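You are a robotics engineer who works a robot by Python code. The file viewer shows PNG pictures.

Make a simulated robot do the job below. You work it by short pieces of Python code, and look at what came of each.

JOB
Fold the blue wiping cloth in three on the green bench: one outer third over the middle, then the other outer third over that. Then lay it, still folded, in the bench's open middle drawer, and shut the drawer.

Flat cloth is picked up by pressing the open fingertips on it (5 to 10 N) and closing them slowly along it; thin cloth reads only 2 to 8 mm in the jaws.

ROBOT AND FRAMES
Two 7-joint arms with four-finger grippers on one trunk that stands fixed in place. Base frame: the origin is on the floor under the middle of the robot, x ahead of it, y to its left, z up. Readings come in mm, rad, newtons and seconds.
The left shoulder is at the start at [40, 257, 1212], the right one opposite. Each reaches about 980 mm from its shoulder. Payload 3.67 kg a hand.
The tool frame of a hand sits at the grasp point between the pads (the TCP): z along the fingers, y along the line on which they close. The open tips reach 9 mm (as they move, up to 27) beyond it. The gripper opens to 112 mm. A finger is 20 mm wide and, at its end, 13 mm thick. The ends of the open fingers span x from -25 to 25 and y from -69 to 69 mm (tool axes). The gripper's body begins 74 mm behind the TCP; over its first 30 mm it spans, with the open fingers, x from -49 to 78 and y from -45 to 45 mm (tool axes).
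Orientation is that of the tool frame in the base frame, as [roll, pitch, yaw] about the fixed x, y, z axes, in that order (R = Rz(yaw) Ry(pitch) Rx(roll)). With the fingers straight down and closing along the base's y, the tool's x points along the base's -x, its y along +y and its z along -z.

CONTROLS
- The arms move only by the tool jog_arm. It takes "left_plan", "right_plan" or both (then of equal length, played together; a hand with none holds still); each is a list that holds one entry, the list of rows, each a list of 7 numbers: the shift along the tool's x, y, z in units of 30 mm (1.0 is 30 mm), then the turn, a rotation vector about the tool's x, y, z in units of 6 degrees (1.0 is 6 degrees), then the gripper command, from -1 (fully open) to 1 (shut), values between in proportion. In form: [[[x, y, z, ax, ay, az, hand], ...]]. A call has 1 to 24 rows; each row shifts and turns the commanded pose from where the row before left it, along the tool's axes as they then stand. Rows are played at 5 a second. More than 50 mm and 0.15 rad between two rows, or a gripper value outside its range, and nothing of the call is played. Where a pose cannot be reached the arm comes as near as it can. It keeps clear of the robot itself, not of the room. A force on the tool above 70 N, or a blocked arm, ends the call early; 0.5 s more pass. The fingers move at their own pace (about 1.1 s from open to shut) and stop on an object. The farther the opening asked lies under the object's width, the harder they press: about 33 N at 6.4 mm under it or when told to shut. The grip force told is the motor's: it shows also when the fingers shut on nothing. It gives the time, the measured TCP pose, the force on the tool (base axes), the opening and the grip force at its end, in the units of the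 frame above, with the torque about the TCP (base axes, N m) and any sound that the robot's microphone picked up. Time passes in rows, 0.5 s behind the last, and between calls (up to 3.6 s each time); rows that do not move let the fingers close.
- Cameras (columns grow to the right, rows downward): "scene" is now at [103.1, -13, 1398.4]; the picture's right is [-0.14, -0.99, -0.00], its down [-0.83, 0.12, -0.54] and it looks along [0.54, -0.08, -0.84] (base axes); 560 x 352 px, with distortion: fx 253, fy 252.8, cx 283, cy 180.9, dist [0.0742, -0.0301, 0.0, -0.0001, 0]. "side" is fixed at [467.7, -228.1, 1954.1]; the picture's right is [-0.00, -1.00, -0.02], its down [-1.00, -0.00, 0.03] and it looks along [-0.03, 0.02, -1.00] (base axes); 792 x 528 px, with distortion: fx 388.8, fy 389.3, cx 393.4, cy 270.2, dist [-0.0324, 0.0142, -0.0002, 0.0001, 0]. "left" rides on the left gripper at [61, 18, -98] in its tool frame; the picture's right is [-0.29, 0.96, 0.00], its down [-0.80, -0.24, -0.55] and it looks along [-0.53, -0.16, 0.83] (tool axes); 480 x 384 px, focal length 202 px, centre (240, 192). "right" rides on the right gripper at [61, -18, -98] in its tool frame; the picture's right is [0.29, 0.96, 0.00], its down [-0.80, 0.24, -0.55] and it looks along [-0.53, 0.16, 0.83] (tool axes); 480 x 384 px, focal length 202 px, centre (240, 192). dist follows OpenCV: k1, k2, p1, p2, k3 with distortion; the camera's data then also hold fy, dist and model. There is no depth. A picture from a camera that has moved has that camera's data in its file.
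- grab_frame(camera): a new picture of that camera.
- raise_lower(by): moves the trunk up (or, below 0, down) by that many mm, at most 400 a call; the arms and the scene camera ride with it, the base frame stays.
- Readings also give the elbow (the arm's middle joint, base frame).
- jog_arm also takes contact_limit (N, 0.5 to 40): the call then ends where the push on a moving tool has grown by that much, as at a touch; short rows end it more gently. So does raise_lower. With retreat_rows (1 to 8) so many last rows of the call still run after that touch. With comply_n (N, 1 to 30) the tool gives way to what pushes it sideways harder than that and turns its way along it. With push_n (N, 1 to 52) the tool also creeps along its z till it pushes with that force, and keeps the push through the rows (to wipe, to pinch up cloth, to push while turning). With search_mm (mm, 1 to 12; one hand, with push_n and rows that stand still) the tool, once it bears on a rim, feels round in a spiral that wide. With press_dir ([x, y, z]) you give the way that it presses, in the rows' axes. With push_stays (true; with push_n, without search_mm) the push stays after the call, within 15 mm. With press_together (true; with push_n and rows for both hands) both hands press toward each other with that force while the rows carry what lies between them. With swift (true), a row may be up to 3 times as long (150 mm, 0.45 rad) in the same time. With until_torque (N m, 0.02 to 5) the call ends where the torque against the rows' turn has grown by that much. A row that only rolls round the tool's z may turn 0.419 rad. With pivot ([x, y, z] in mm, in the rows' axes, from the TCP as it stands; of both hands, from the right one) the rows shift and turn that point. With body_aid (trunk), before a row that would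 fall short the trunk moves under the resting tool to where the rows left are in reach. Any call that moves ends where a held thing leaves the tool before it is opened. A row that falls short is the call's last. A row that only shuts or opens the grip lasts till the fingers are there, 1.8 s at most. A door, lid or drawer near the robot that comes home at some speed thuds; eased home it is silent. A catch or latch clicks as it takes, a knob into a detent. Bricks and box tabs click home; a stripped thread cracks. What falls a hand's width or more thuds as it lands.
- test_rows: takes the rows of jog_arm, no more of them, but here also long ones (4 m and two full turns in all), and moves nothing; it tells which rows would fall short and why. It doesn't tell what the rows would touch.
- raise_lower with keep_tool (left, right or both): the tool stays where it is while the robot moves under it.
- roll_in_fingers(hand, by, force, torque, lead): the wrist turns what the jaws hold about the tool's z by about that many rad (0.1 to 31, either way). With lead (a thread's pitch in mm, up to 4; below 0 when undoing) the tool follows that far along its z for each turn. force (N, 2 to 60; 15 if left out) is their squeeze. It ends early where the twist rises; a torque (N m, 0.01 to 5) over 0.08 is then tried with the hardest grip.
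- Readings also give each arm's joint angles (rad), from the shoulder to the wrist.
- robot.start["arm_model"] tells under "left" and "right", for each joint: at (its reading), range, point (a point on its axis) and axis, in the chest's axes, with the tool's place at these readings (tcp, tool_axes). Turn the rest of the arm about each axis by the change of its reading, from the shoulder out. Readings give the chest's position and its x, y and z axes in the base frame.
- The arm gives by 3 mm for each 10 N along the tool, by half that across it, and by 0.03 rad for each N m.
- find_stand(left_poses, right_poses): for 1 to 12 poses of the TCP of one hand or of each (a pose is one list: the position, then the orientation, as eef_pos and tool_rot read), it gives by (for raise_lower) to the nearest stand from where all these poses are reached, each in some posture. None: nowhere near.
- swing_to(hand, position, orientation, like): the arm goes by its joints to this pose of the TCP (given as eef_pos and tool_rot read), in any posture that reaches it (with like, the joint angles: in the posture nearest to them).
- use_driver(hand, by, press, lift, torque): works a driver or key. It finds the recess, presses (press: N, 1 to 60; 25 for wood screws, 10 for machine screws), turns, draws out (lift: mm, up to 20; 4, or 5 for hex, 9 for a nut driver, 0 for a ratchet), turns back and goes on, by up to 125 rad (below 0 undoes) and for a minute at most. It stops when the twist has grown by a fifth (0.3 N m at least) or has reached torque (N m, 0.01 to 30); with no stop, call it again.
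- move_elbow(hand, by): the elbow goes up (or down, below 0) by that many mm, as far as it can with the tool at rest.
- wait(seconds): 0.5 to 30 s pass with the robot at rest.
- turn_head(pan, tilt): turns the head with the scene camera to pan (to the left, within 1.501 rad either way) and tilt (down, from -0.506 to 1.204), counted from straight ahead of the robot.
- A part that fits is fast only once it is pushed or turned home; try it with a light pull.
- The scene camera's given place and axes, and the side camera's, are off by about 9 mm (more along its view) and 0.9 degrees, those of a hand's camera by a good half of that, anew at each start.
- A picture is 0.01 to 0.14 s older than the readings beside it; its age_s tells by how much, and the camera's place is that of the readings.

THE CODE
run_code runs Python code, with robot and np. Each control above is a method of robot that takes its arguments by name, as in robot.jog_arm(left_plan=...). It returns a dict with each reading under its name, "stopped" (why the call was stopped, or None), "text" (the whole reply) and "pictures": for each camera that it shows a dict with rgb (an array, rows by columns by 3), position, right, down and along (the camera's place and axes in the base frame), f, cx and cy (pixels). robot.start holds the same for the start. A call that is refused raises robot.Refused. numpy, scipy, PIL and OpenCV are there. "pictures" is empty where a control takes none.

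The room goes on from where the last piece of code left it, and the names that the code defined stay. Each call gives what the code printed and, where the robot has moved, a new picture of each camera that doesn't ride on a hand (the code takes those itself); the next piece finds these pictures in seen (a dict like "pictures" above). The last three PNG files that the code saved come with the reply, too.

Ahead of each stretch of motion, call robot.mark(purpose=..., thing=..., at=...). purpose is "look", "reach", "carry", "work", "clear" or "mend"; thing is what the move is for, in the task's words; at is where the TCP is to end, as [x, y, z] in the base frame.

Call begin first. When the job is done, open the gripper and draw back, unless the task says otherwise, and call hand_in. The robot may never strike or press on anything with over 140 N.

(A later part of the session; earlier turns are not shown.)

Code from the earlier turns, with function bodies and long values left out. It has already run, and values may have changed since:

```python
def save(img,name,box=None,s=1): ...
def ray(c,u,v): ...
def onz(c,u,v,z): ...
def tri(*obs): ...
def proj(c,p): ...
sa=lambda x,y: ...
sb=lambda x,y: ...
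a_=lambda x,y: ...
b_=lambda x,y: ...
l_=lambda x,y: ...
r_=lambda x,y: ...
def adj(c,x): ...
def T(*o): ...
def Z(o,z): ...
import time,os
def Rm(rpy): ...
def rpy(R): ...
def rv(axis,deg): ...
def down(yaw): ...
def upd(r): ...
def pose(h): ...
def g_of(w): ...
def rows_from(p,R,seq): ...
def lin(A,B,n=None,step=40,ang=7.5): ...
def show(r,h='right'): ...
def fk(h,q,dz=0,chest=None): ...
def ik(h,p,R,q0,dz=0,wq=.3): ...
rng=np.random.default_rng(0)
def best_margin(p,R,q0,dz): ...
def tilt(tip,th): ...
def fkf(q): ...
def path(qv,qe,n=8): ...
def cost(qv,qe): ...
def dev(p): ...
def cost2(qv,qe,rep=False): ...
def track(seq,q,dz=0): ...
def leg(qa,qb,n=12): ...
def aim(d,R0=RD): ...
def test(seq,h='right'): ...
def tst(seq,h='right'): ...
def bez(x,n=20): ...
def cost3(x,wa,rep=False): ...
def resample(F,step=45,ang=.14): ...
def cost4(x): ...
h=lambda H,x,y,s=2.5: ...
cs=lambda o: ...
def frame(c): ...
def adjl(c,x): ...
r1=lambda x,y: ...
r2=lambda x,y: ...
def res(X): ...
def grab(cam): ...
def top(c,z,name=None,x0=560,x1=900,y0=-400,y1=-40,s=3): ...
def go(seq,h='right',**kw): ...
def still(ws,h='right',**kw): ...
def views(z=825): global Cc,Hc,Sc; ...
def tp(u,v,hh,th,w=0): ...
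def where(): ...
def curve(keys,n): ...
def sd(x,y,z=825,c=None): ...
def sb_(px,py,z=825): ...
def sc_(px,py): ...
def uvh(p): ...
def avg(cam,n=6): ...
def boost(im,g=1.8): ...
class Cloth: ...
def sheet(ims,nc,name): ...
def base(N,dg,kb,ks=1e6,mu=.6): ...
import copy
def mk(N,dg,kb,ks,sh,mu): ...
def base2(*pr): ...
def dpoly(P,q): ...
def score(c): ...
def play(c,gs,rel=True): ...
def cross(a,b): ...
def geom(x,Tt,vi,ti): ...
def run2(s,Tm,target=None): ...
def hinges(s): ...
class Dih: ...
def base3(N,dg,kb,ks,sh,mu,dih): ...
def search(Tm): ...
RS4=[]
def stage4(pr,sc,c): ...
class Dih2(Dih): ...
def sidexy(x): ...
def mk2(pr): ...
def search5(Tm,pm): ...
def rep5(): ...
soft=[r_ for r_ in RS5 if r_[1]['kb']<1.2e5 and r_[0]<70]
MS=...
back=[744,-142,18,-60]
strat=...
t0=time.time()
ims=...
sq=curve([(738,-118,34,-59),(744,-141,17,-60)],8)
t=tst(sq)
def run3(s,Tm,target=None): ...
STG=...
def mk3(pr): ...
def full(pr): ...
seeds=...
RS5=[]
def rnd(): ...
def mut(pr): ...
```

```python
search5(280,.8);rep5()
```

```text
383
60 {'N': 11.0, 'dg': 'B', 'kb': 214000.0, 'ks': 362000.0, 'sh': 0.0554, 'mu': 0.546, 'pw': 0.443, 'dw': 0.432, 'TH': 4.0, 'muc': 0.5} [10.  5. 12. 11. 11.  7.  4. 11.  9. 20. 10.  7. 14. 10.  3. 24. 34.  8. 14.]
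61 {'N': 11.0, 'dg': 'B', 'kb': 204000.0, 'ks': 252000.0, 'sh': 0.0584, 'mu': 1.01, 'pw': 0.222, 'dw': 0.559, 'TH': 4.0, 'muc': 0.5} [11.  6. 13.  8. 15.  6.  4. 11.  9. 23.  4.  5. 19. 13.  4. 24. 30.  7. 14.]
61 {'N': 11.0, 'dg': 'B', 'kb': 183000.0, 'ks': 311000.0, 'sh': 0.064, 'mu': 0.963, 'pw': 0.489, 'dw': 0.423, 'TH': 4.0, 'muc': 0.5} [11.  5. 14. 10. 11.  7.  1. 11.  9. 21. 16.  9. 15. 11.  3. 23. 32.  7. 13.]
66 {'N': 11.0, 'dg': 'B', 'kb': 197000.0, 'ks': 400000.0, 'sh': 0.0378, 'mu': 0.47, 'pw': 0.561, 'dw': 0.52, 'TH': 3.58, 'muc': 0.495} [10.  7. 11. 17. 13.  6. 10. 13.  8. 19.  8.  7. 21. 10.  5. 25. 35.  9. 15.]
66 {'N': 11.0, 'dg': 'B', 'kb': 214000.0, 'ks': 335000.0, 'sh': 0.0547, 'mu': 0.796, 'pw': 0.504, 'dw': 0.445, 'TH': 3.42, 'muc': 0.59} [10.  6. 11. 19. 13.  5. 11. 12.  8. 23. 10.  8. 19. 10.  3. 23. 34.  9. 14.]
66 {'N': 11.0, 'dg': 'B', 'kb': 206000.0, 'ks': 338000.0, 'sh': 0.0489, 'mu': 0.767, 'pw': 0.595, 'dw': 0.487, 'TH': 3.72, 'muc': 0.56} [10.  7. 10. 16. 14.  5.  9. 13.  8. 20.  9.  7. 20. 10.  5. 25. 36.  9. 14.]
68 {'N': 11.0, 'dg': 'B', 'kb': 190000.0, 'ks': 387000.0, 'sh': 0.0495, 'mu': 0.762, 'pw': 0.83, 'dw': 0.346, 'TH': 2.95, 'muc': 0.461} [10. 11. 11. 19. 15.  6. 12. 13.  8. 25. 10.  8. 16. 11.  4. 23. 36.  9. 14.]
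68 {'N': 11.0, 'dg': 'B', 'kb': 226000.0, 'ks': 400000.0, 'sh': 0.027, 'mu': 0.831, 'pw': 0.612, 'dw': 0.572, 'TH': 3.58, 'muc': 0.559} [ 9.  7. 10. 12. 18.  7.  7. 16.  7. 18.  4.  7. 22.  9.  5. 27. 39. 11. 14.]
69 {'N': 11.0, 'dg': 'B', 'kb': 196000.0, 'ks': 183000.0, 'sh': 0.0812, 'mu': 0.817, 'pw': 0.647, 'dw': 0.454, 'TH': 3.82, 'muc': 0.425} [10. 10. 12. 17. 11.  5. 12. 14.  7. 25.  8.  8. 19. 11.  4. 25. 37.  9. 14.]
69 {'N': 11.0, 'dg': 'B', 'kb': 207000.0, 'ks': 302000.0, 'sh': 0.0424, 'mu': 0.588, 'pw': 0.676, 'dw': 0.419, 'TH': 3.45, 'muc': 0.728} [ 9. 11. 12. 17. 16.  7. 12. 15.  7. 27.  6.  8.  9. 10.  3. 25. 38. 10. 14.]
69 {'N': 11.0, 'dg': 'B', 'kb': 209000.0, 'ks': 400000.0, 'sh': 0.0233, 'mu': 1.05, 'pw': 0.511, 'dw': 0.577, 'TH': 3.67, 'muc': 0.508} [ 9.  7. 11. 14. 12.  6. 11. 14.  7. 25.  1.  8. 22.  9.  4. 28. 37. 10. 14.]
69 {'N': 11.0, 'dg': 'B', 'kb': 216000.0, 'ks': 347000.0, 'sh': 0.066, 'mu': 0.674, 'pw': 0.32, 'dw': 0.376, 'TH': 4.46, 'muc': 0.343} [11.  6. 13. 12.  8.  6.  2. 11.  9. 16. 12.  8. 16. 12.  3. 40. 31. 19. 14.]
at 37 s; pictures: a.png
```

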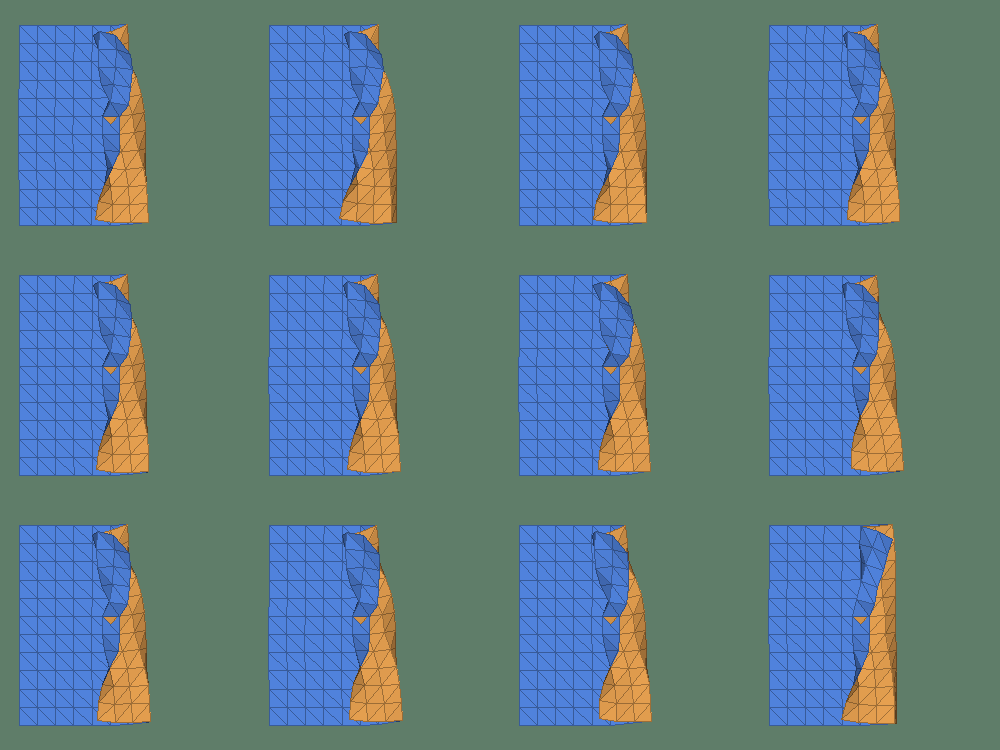

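```python
def pick(f): return next(r_[1] for r_ in RS5 if f(r_[1]))
ENS=[RS5[0][1],pick(lambda p:p['N']==12 and p['kb']<1e5 and p['pw']>-.3),pick(lambda p:p['N']==12 and p['kb']>1.5e5),pick(lambda p:p['N']==11 and p['kb']<6e4),pick(lambda p:p['N']==10 and p['kb']>1.2e5),pick(lambda p:p['N']==10 and p['kb']<1.2e5),pick(lambda p:p['pw']<-.9),pick(lambda p:p['N']==9)]
for p in ENS: print({k:(float('%.3g'%v) if k!='dg' else v) for k,v in p.items()})
def fresh(pr,off,gs,Tm=.8):
    c=mk3(pr);N=c.N;ii=np.array({9:[4,5],10:[4,5,6],11:[5,6],12:[5,6,7],13:[5,6,7,8]}[N])+off
    c.pinch(list(ii),[N-2,N-1,N]);g0=c.g.copy()
    for g in gs: c.move([g0[0]+g[0],g0[1]+g[1],*g[2:]],Tm)
    c.run(.3);held=copy.copy(c);c.pin=np.array([],int);c.run(1.);return held,c
paths={'orig':[[0,10,22,-10],[0,42,56,-35],[0,67,50,-52],[0,78,20,-52]],'early':[[0,12,22,-35],[0,40,35,-52],[0,78,20,-52]]}
ims=[];t0=time.time()
for off_ in(0,1,2):
    for k in paths:
        o=[fresh(p,off_,paths[k]) for p in ENS];ims+=[a.draw(f'{k} {off_} held',sz=150) for a,b in o]+[b.draw(f'{k} {off_}',sz=150) for a,b in o]
sheet(ims[:32],8,'a.png');sheet(ims[32:],8,'b.png');print(time.time()-t0)
```

```text
{'N': 11.0, 'dg': 'B', 'kb': 214000.0, 'ks': 362000.0, 'sh': 0.0554, 'mu': 0.546, 'pw': 0.443, 'dw': 0.432, 'TH': 4.0, 'muc': 0.5}
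{'N': 12.0, 'dg': 'B', 'kb': 66000.0, 'ks': 150000.0, 'sh': 0.139, 'mu': 0.654, 'pw': 0.0651, 'dw': 0.542, 'TH': 4.0, 'muc': 0.5}
{'N': 12.0, 'dg': 'B', 'kb': 216000.0, 'ks': 187000.0, 'sh': 0.0258, 'mu': 0.529, 'pw': -0.6, 'dw': 0.602, 'TH': 5.25, 'muc': 0.933}
{'N': 11.0, 'dg': 'B', 'kb': 42300.0, 'ks': 179000.0, 'sh': 0.83, 'mu': 0.85, 'pw': 0.265, 'dw': 1.09, 'TH': 4.0, 'muc': 0.5}
{'N': 10.0, 'dg': 'B', 'kb': 166000.0, 'ks': 189000.0, 'sh': 0.017, 'mu': 0.731, 'pw': 0.0, 'dw': 0.49, 'TH': 4.05, 'muc': 0.301}
{'N': 10.0, 'dg': 'B', 'kb': 71400.0, 'ks': 265000.0, 'sh': 0.0211, 'mu': 0.824, 'pw': 0.3, 'dw': 0.568, 'TH': 4.37, 'muc': 0.452}
{'N': 12.0, 'dg': 'B', 'kb': 84900.0, 'ks': 124000.0, 'sh': 0.0822, 'mu': 0.756, 'pw': -1.0, 'dw': 0.602, 'TH': 4.96, 'muc': 0.593}
{'N': 9.0, 'dg': 'B', 'kb': 196000.0, 'ks': 221000.0, 'sh': 0.0146, 'mu': 0.675, 'pw': -0.6, 'dw': 0.701, 'TH': 4.71, 'muc': 0.676}
58.468377113342285
at 37 s; pictures: a.png, b.png
```

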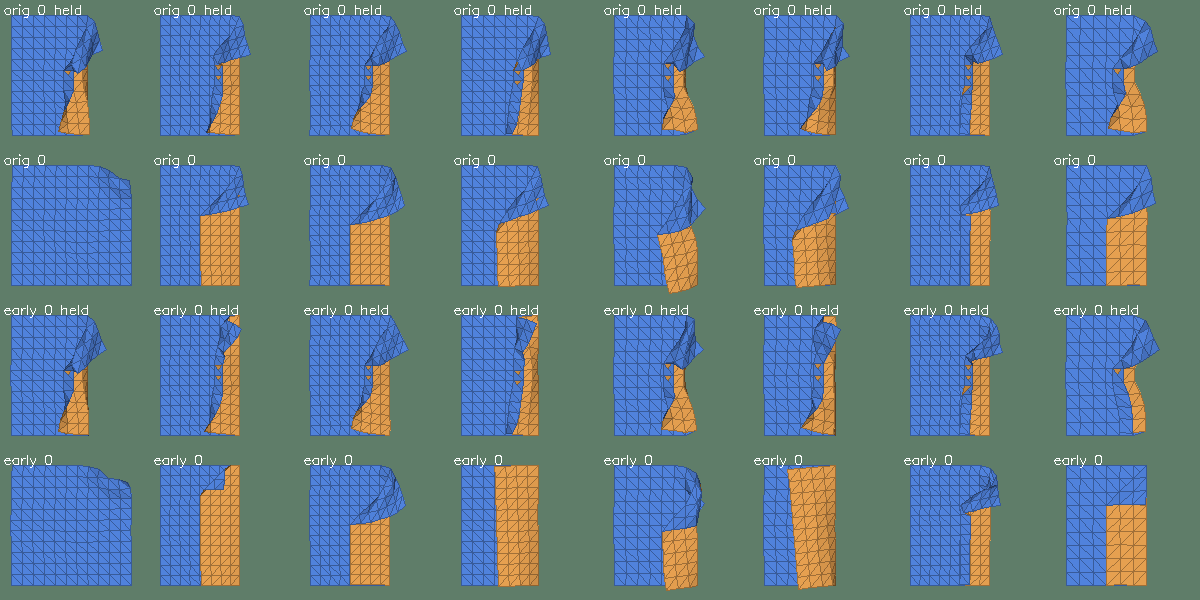

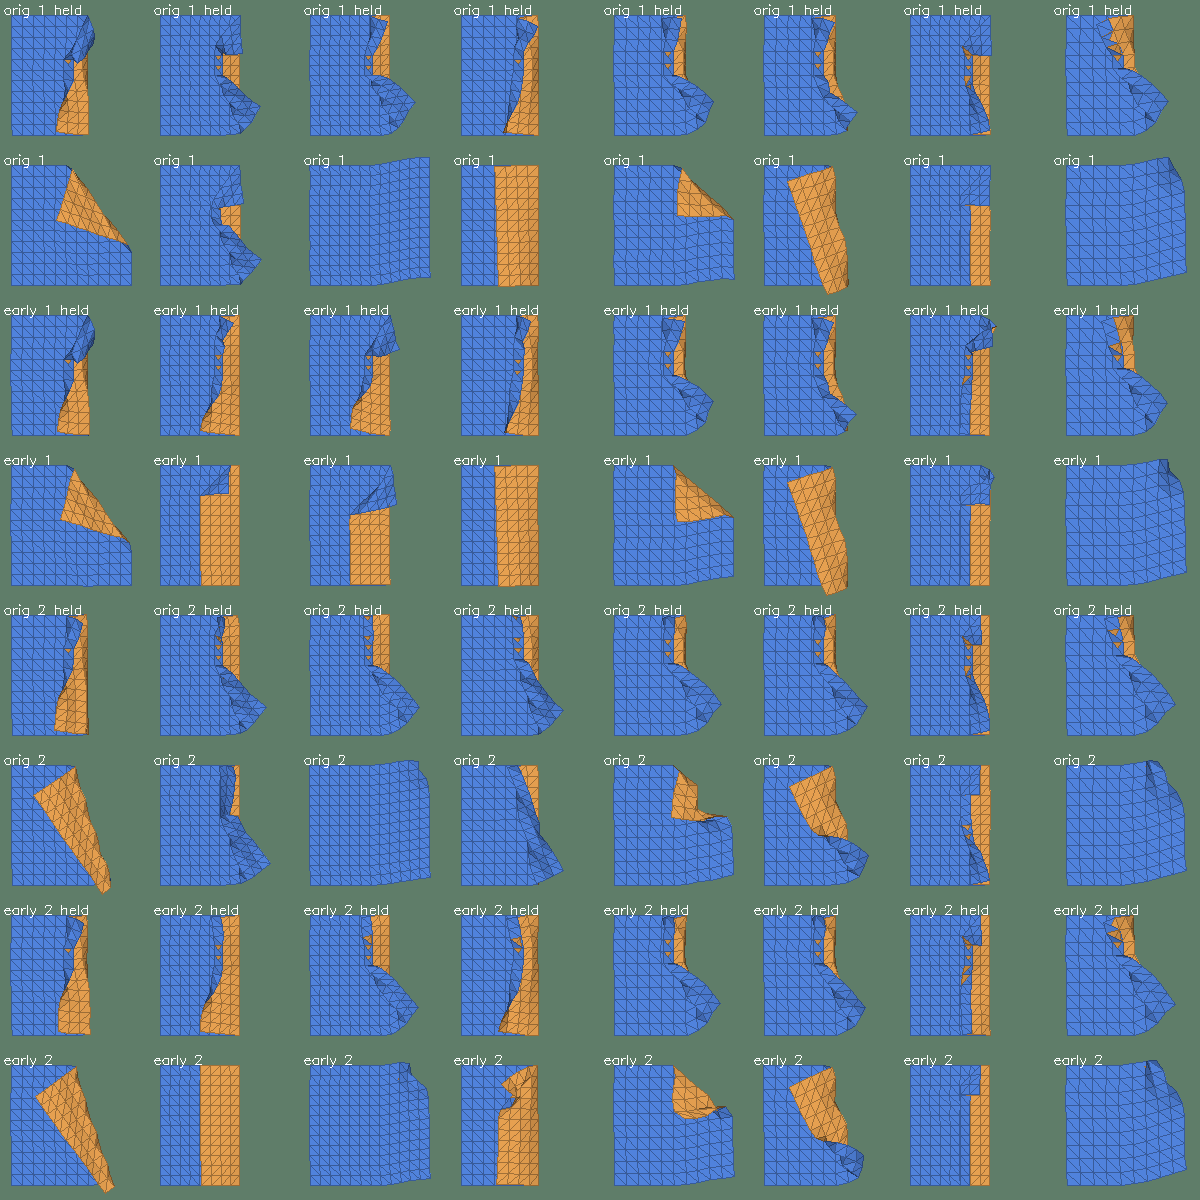

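```python
def fresh2(pr,gs,inset=1,Tm=.8):
    c=mk3(pr);N=c.N;k=2 if N in(9,11) else 3;ii=list(range(inset,inset+k));ii+=[N-i for i in ii[::-1]]
    c.pinch(ii,[N-2,N-1,N]);g0=c.g.copy()
    for g in gs: c.move([g0[0]+g[0],g0[1]+g[1],*g[2:]],Tm)
    c.run(.3);held=copy.copy(c);c.pin=np.array([],int);c.run(1.);return held,c
ims=[];t0=time.time()
for th in(0,25,45,65):
    o=[fresh2(p,[[0,12,22,-th*.4],[0,42,38,-th*.8],[0,78,15,-th]]) for p in ENS];ims+=[a.draw(f'{th} held',sz=150) for a,b in o]+[b.draw(f'{th}',sz=150) for a,b in o]
sheet(ims,8,'a.png')
ims=[]
for off_,Tm in((0,.2),(0,.1),(1,.2),(1,.1)):
    o=[fresh(p,off_,[[0,12,22,-25],[0,40,40,-45],[0,78,25,-55]],Tm) for p in ENS];ims+=[a.draw(f'{off_} {Tm} held',sz=150) for a,b in o]+[b.draw('',sz=150) for a,b in o]
sheet(ims,8,'b.png');print(time.time()-t0)
for p in([637,-120,850],[637,-140,850],[637,-165,850],[720,-20,850],[720,-50,850],[740,0,850]):
    print(p,tst([([p[0],p[1],900],down(-90),44),(p,down(-90),44)],'left')[:120],'|',tst([([p[0],p[1],900],down(90),44),(p,down(90),44)],'left')[:120])
```

```text
58.52378797531128
[637, -120, 850] left hand would fall short: row 1, 2 (row 1: the arm would meet the other arm; short by 131.0 mm and 0.681 rad; the last | left hand would fall short: row 1, 2 (row 1: the arm would meet the other arm; short by 127.0 mm and 0.663 rad; the last
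[637, -140, 850] left hand would fall short: row 1, 2 (row 1: the arm would meet the other arm; short by 148.0 mm and 0.733 rad; the last | left hand would fall short: row 1, 2 (row 1: the arm would meet the other arm; short by 144.0 mm and 0.716 rad; the last
[637, -165, 850] left hand would fall short: row 1, 2 (row 1: the arm would meet the other arm; short by 169.0 mm and 0.785 rad; the last | left hand would fall short: row 1, 2 (row 1: the arm would meet the other arm; short by 165.0 mm and 0.768 rad; the last
[720, -20, 850] left hand would fall short: row 1, 2 (row 1: joint 7 at its end (1 is at the shoulder); short by 127.0 mm and 0.716 rad; | left hand would fall short: row 1, 2 (row 1: the arm would meet the other arm; short by 104.0 mm and 0.593 rad; the last
[720, -50, 850] left hand would fall short: row 1, 2 (row 1: joint 7 at its end (1 is at the shoulder); short by 133.0 mm and 0.698 rad; | left hand would fall short: row 1, 2 (row 1: the arm would meet the other arm; short by 125.0 mm and 0.646 rad; no clear
[740, 0, 850] left hand would fall short: row 1, 2 (row 1: joint 7 at its end (1 is at the shoulder); short by 135.0 mm and 0.733 rad; | left hand would fall short: row 1, 2 (row 1: the arm would meet the other arm; short by 105.0 mm and 0.576 rad; no clear
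at 37 s; pictures: scene, side, a.png, b.png
```

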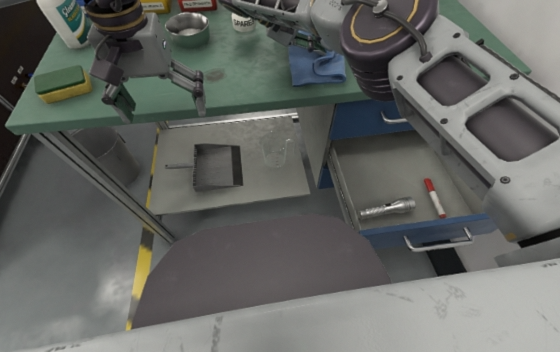

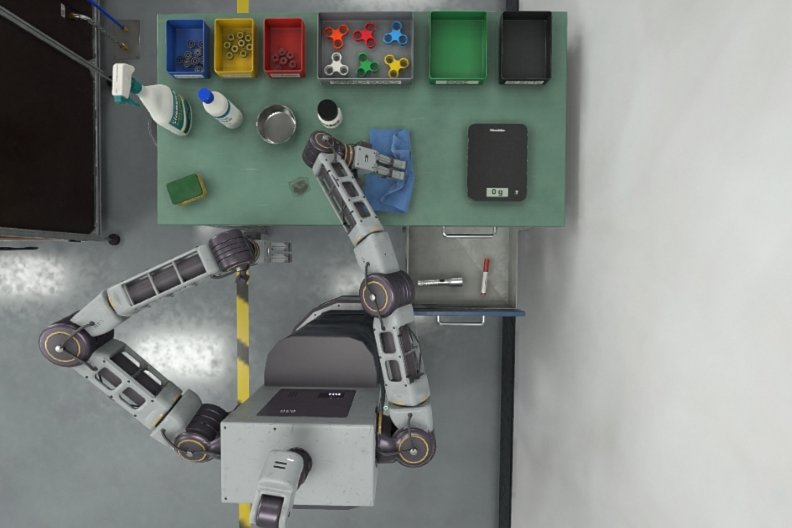

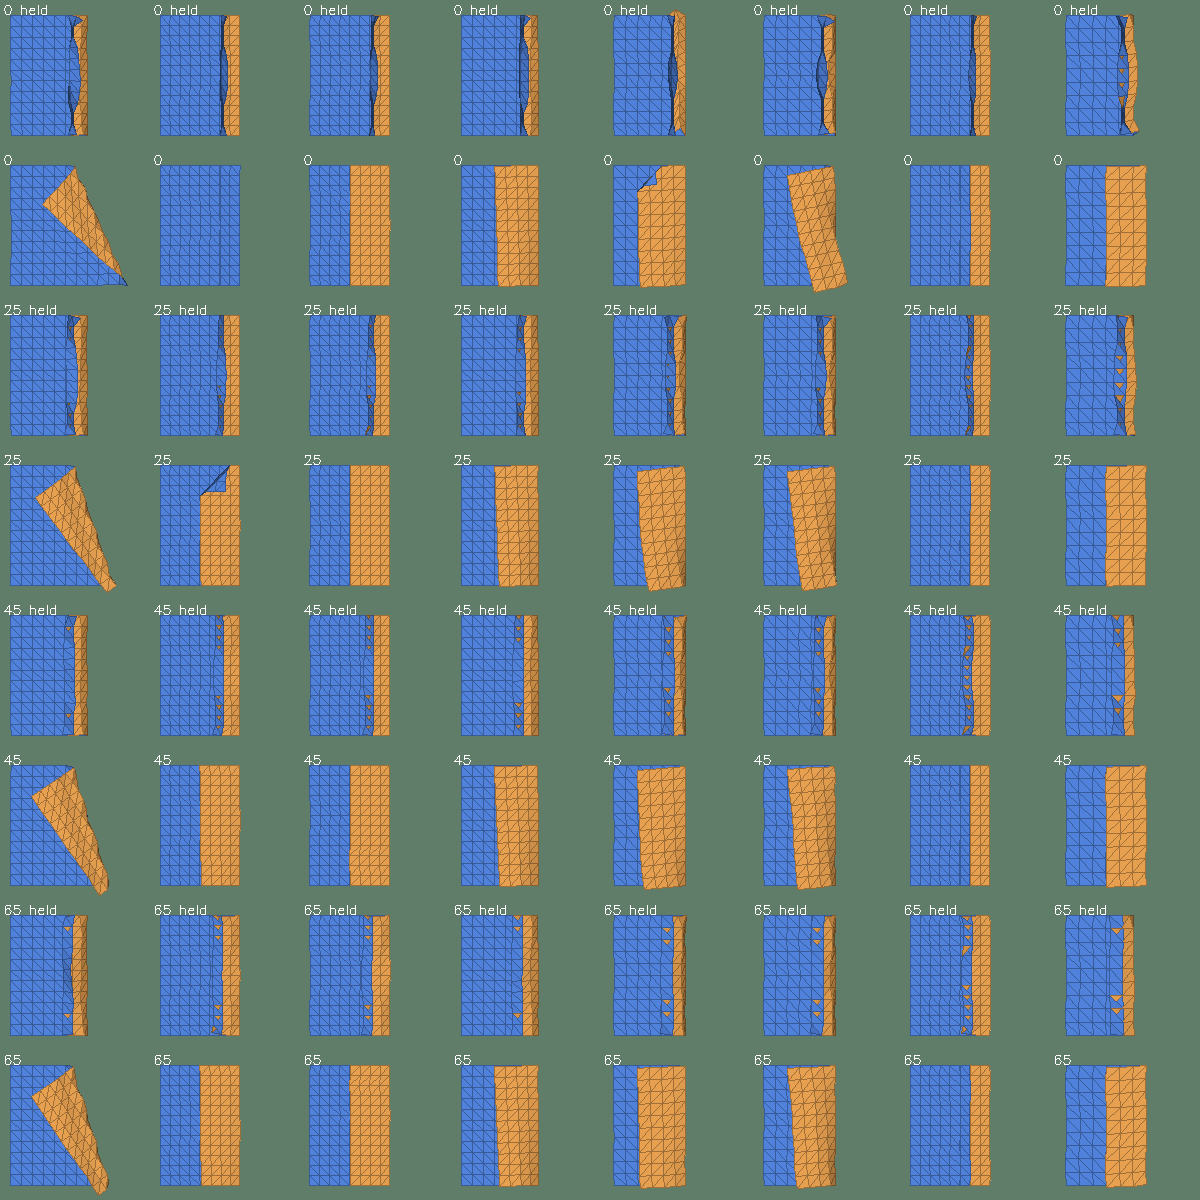

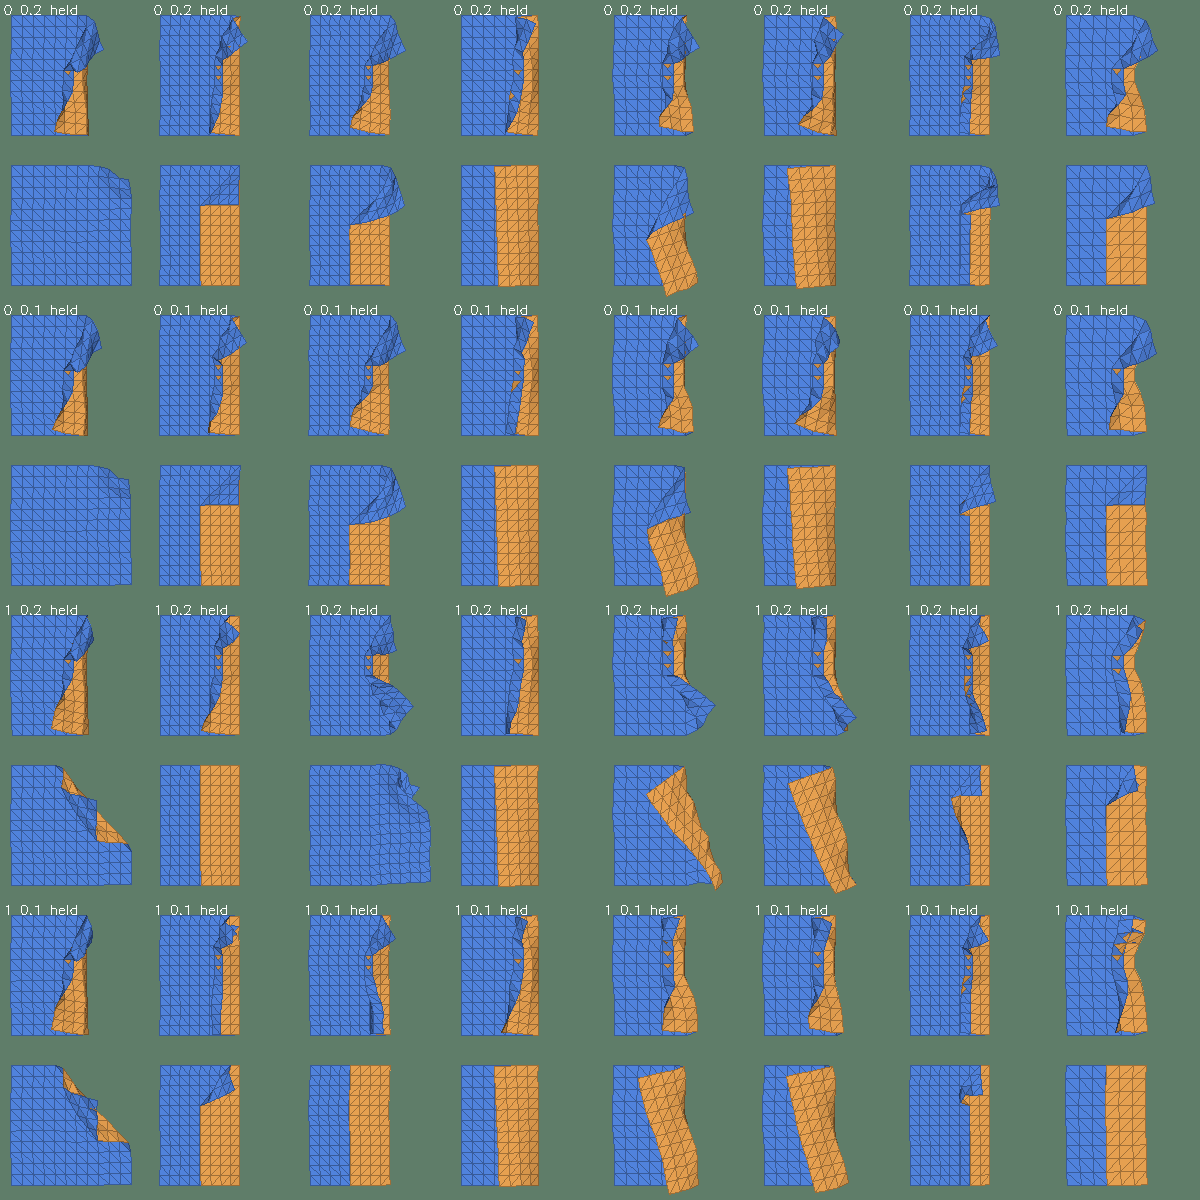

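```python
EC=[next(r_[3] for r_ in RS5 if r_[1] is p) for p in ENS]
ims=[]
for gs in([[742,-155,70,-30],[742,-185,70,0],[742,-212,35,10],[742,-222,3,0]],[[742,-150,80,-25],[742,-180,95,15],[742,-210,55,35],[742,-222,10,25]],[[742,-160,70,-25],[742,-200,70,15],[742,-218,35,25],[742,-224,8,15]]):
    o=[play(c,gs) for c in EC];ims+=[a.draw('held',sz=150) for a,b in o]+[b.draw('',sz=150) for a,b in o]
sheet(ims,8,'a.png')
```

```text
at 37 s; pictures: a.png
```

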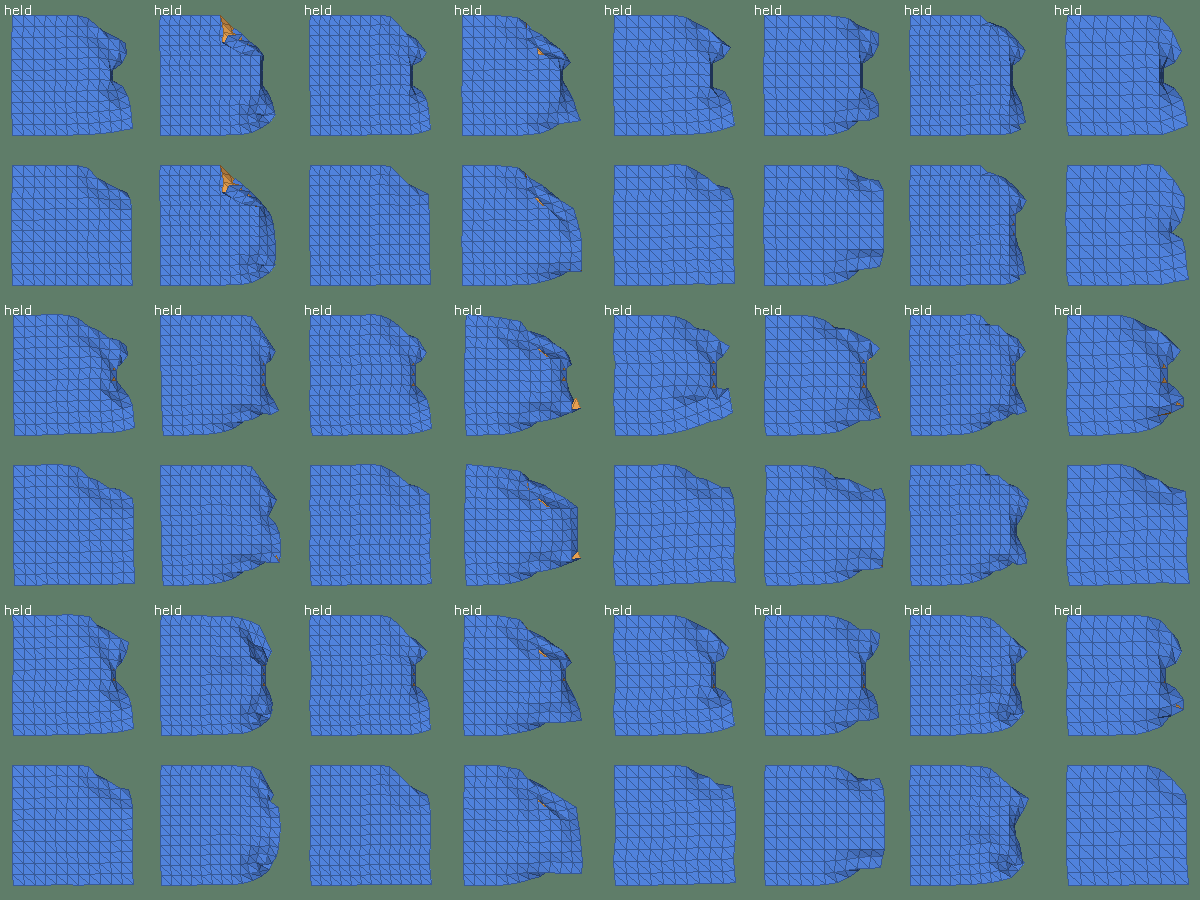

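```python
ims=[]
for gs in([[742,-160,50,-58],[742,-200,45,-58],[742,-220,25,-55],[742,-220,12,-40]],[[742,-160,50,-58],[742,-212,50,-55],[742,-210,25,-40],[742,-205,8,-20]],[[742,-160,50,-58],[755,-205,45,-58,0,-20],[755,-220,30,-55,0,-20],[735,-212,10,-35]],[[742,-165,40,-58],[742,-200,28,-58],[742,-225,18,-58],[742,-222,6,-15]]):
    o=[play(c,gs) for c in EC];ims+=[a.draw('held',sz=150) for a,b in o]+[b.draw('',sz=150) for a,b in o]
sheet(ims,8,'a.png')
```

```text
at 37 s; pictures: a.png
```

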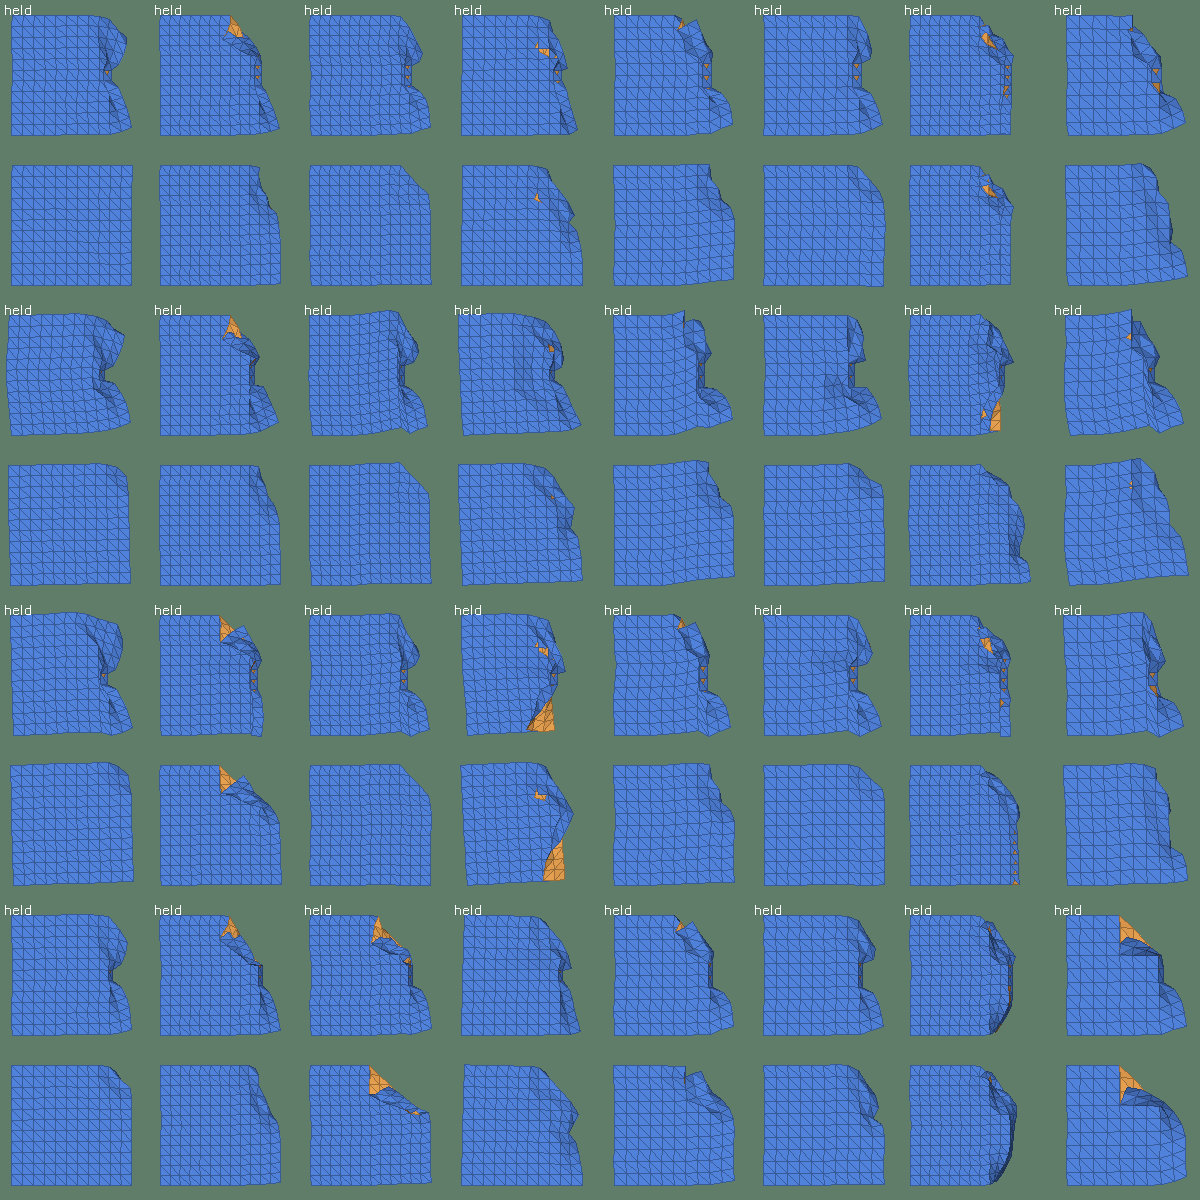

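```python
sq=curve([(742,-148,55,-55),(742,-170,80,-45),(742,-200,70,-38)],12)
t=tst(sq);print(t)
if t.startswith('every'):
    robot.mark(purpose='mend',thing='blue wiping cloth, opened flat again after a rumpled fold',at=tp(742,-228,10,-30)[0].tolist())
    go(sq);print(where());views()
```

```text
every row is in reach
stopped: None t 40.7
  eef_pos [718.5, -270.6, 914.4]
  tool_rot [-2.474, -0.006, 3.025]
  ft_force [-0.4, -0.4, -0.6]
  wrist_torque [-0.12, 0.02, 0.0]
  opening 4.7
  gripper_force 33.1
  elbow [374.5, -324.3, 1116.4]
  joint angles [1.857, 0.274, -1.995, 0.916, 1.47, -1.892, 0.618]
  | right joints allow a turn about the tool's z of: [2.443, -3.491]
  | trunk travel left (down, up): [-153.0, 361.0]
  | chest position: [5.9, 1.6, 1030.4]
[ 745.397 -199.72    69.982  -38.251]
at 41 s; pictures: scene, side, a.png, b.png, c.png
```

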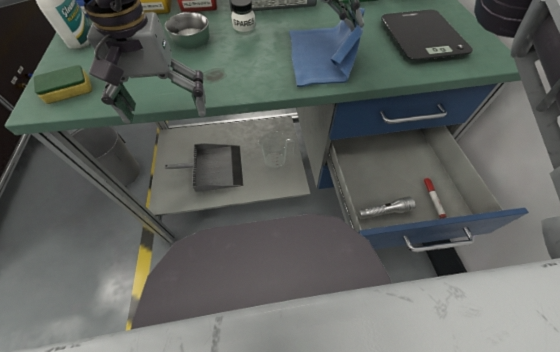

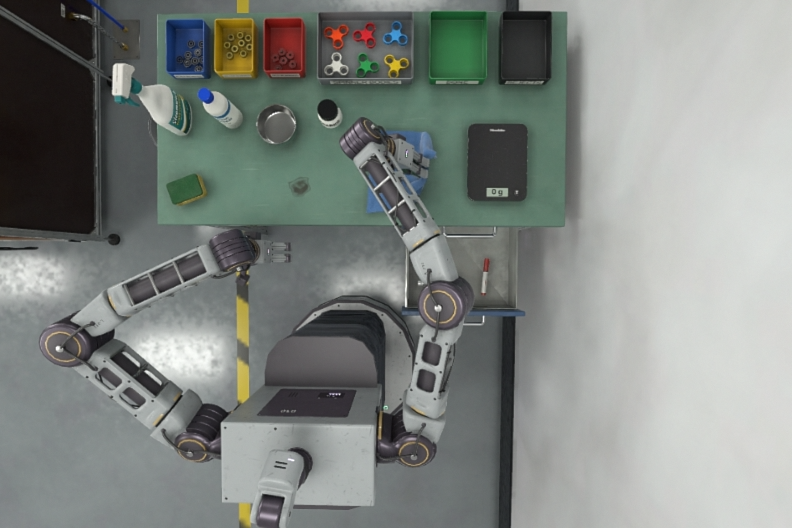

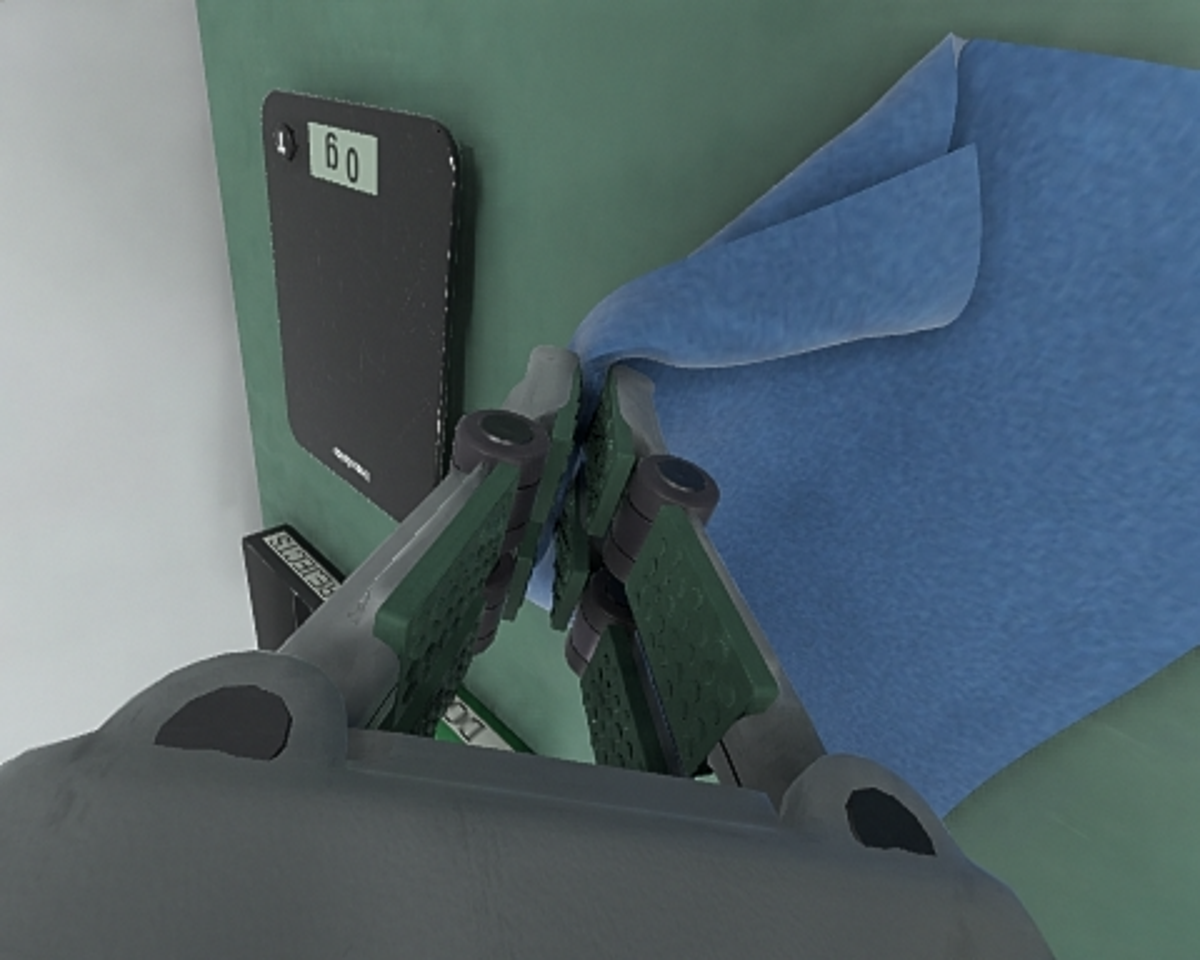

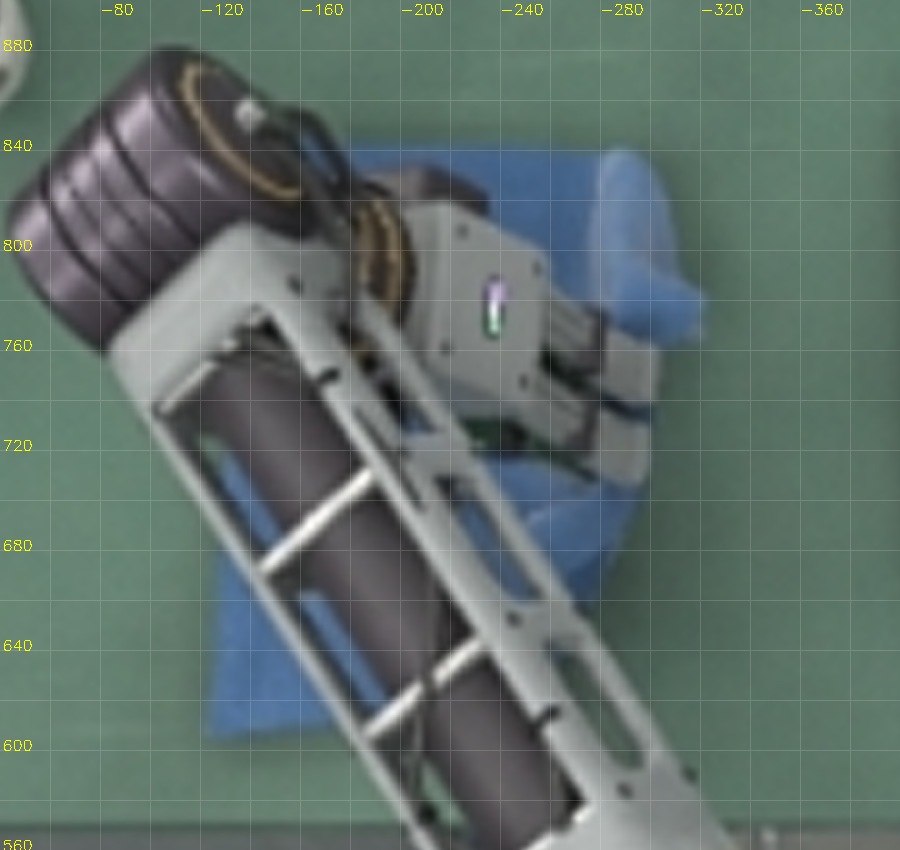

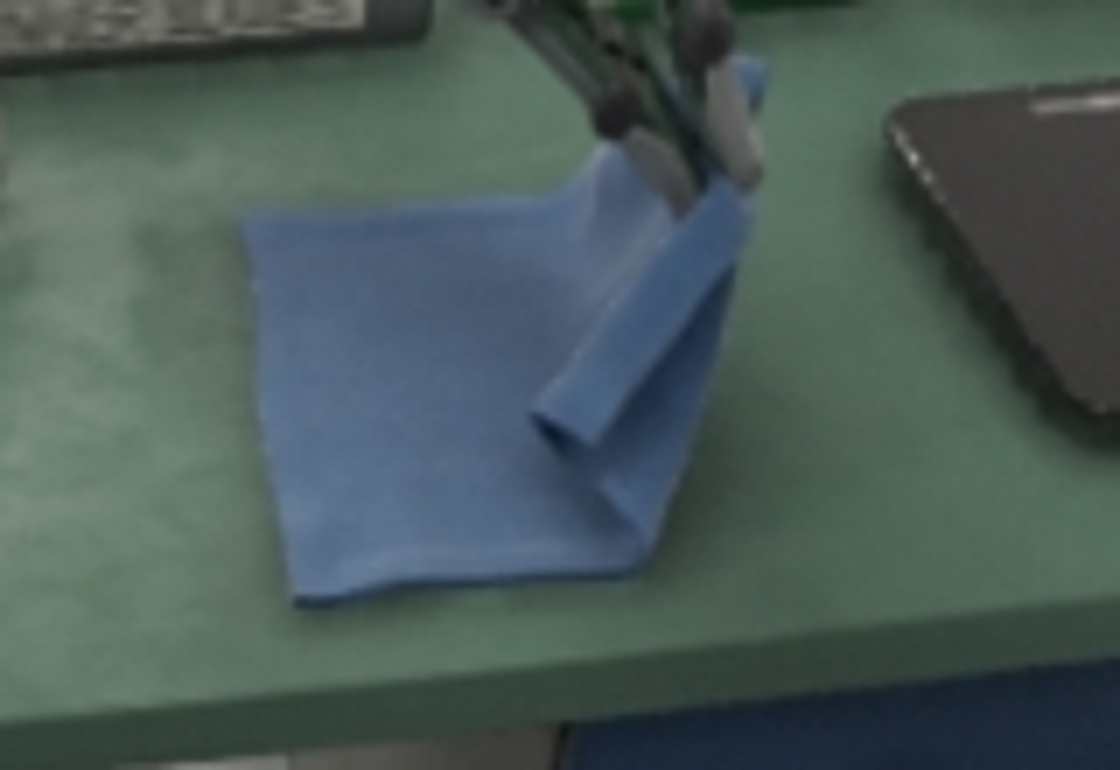

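```python
sq=curve([(745,-216,62,-15),(745,-230,42,8)],9)
go(sq);print(where());views()
```

```text
stopped: None t 44.2
  eef_pos [711.5, -319.4, 891.0]
  tool_rot [3.002, 0.001, 3.018]
  ft_force [-0.2, -0.6, -0.4]
  wrist_torque [-0.07, 0.01, -0.02]
  opening 4.7
  gripper_force 32.8
  elbow [316.9, -465.4, 1085.2]
  joint angles [1.782, 0.728, -1.723, 1.112, 1.836, -1.559, 0.501]
  | right joints allow a turn about the tool's z of: [2.443, -3.491]
  | trunk travel left (down, up): [-153.0, 361.0]
  | chest position: [6.1, -0.0, 1032.4]
[ 744.357 -229.291   41.253    7.998]
at 45 s; pictures: scene, side, a.png, b.png, c.png
```

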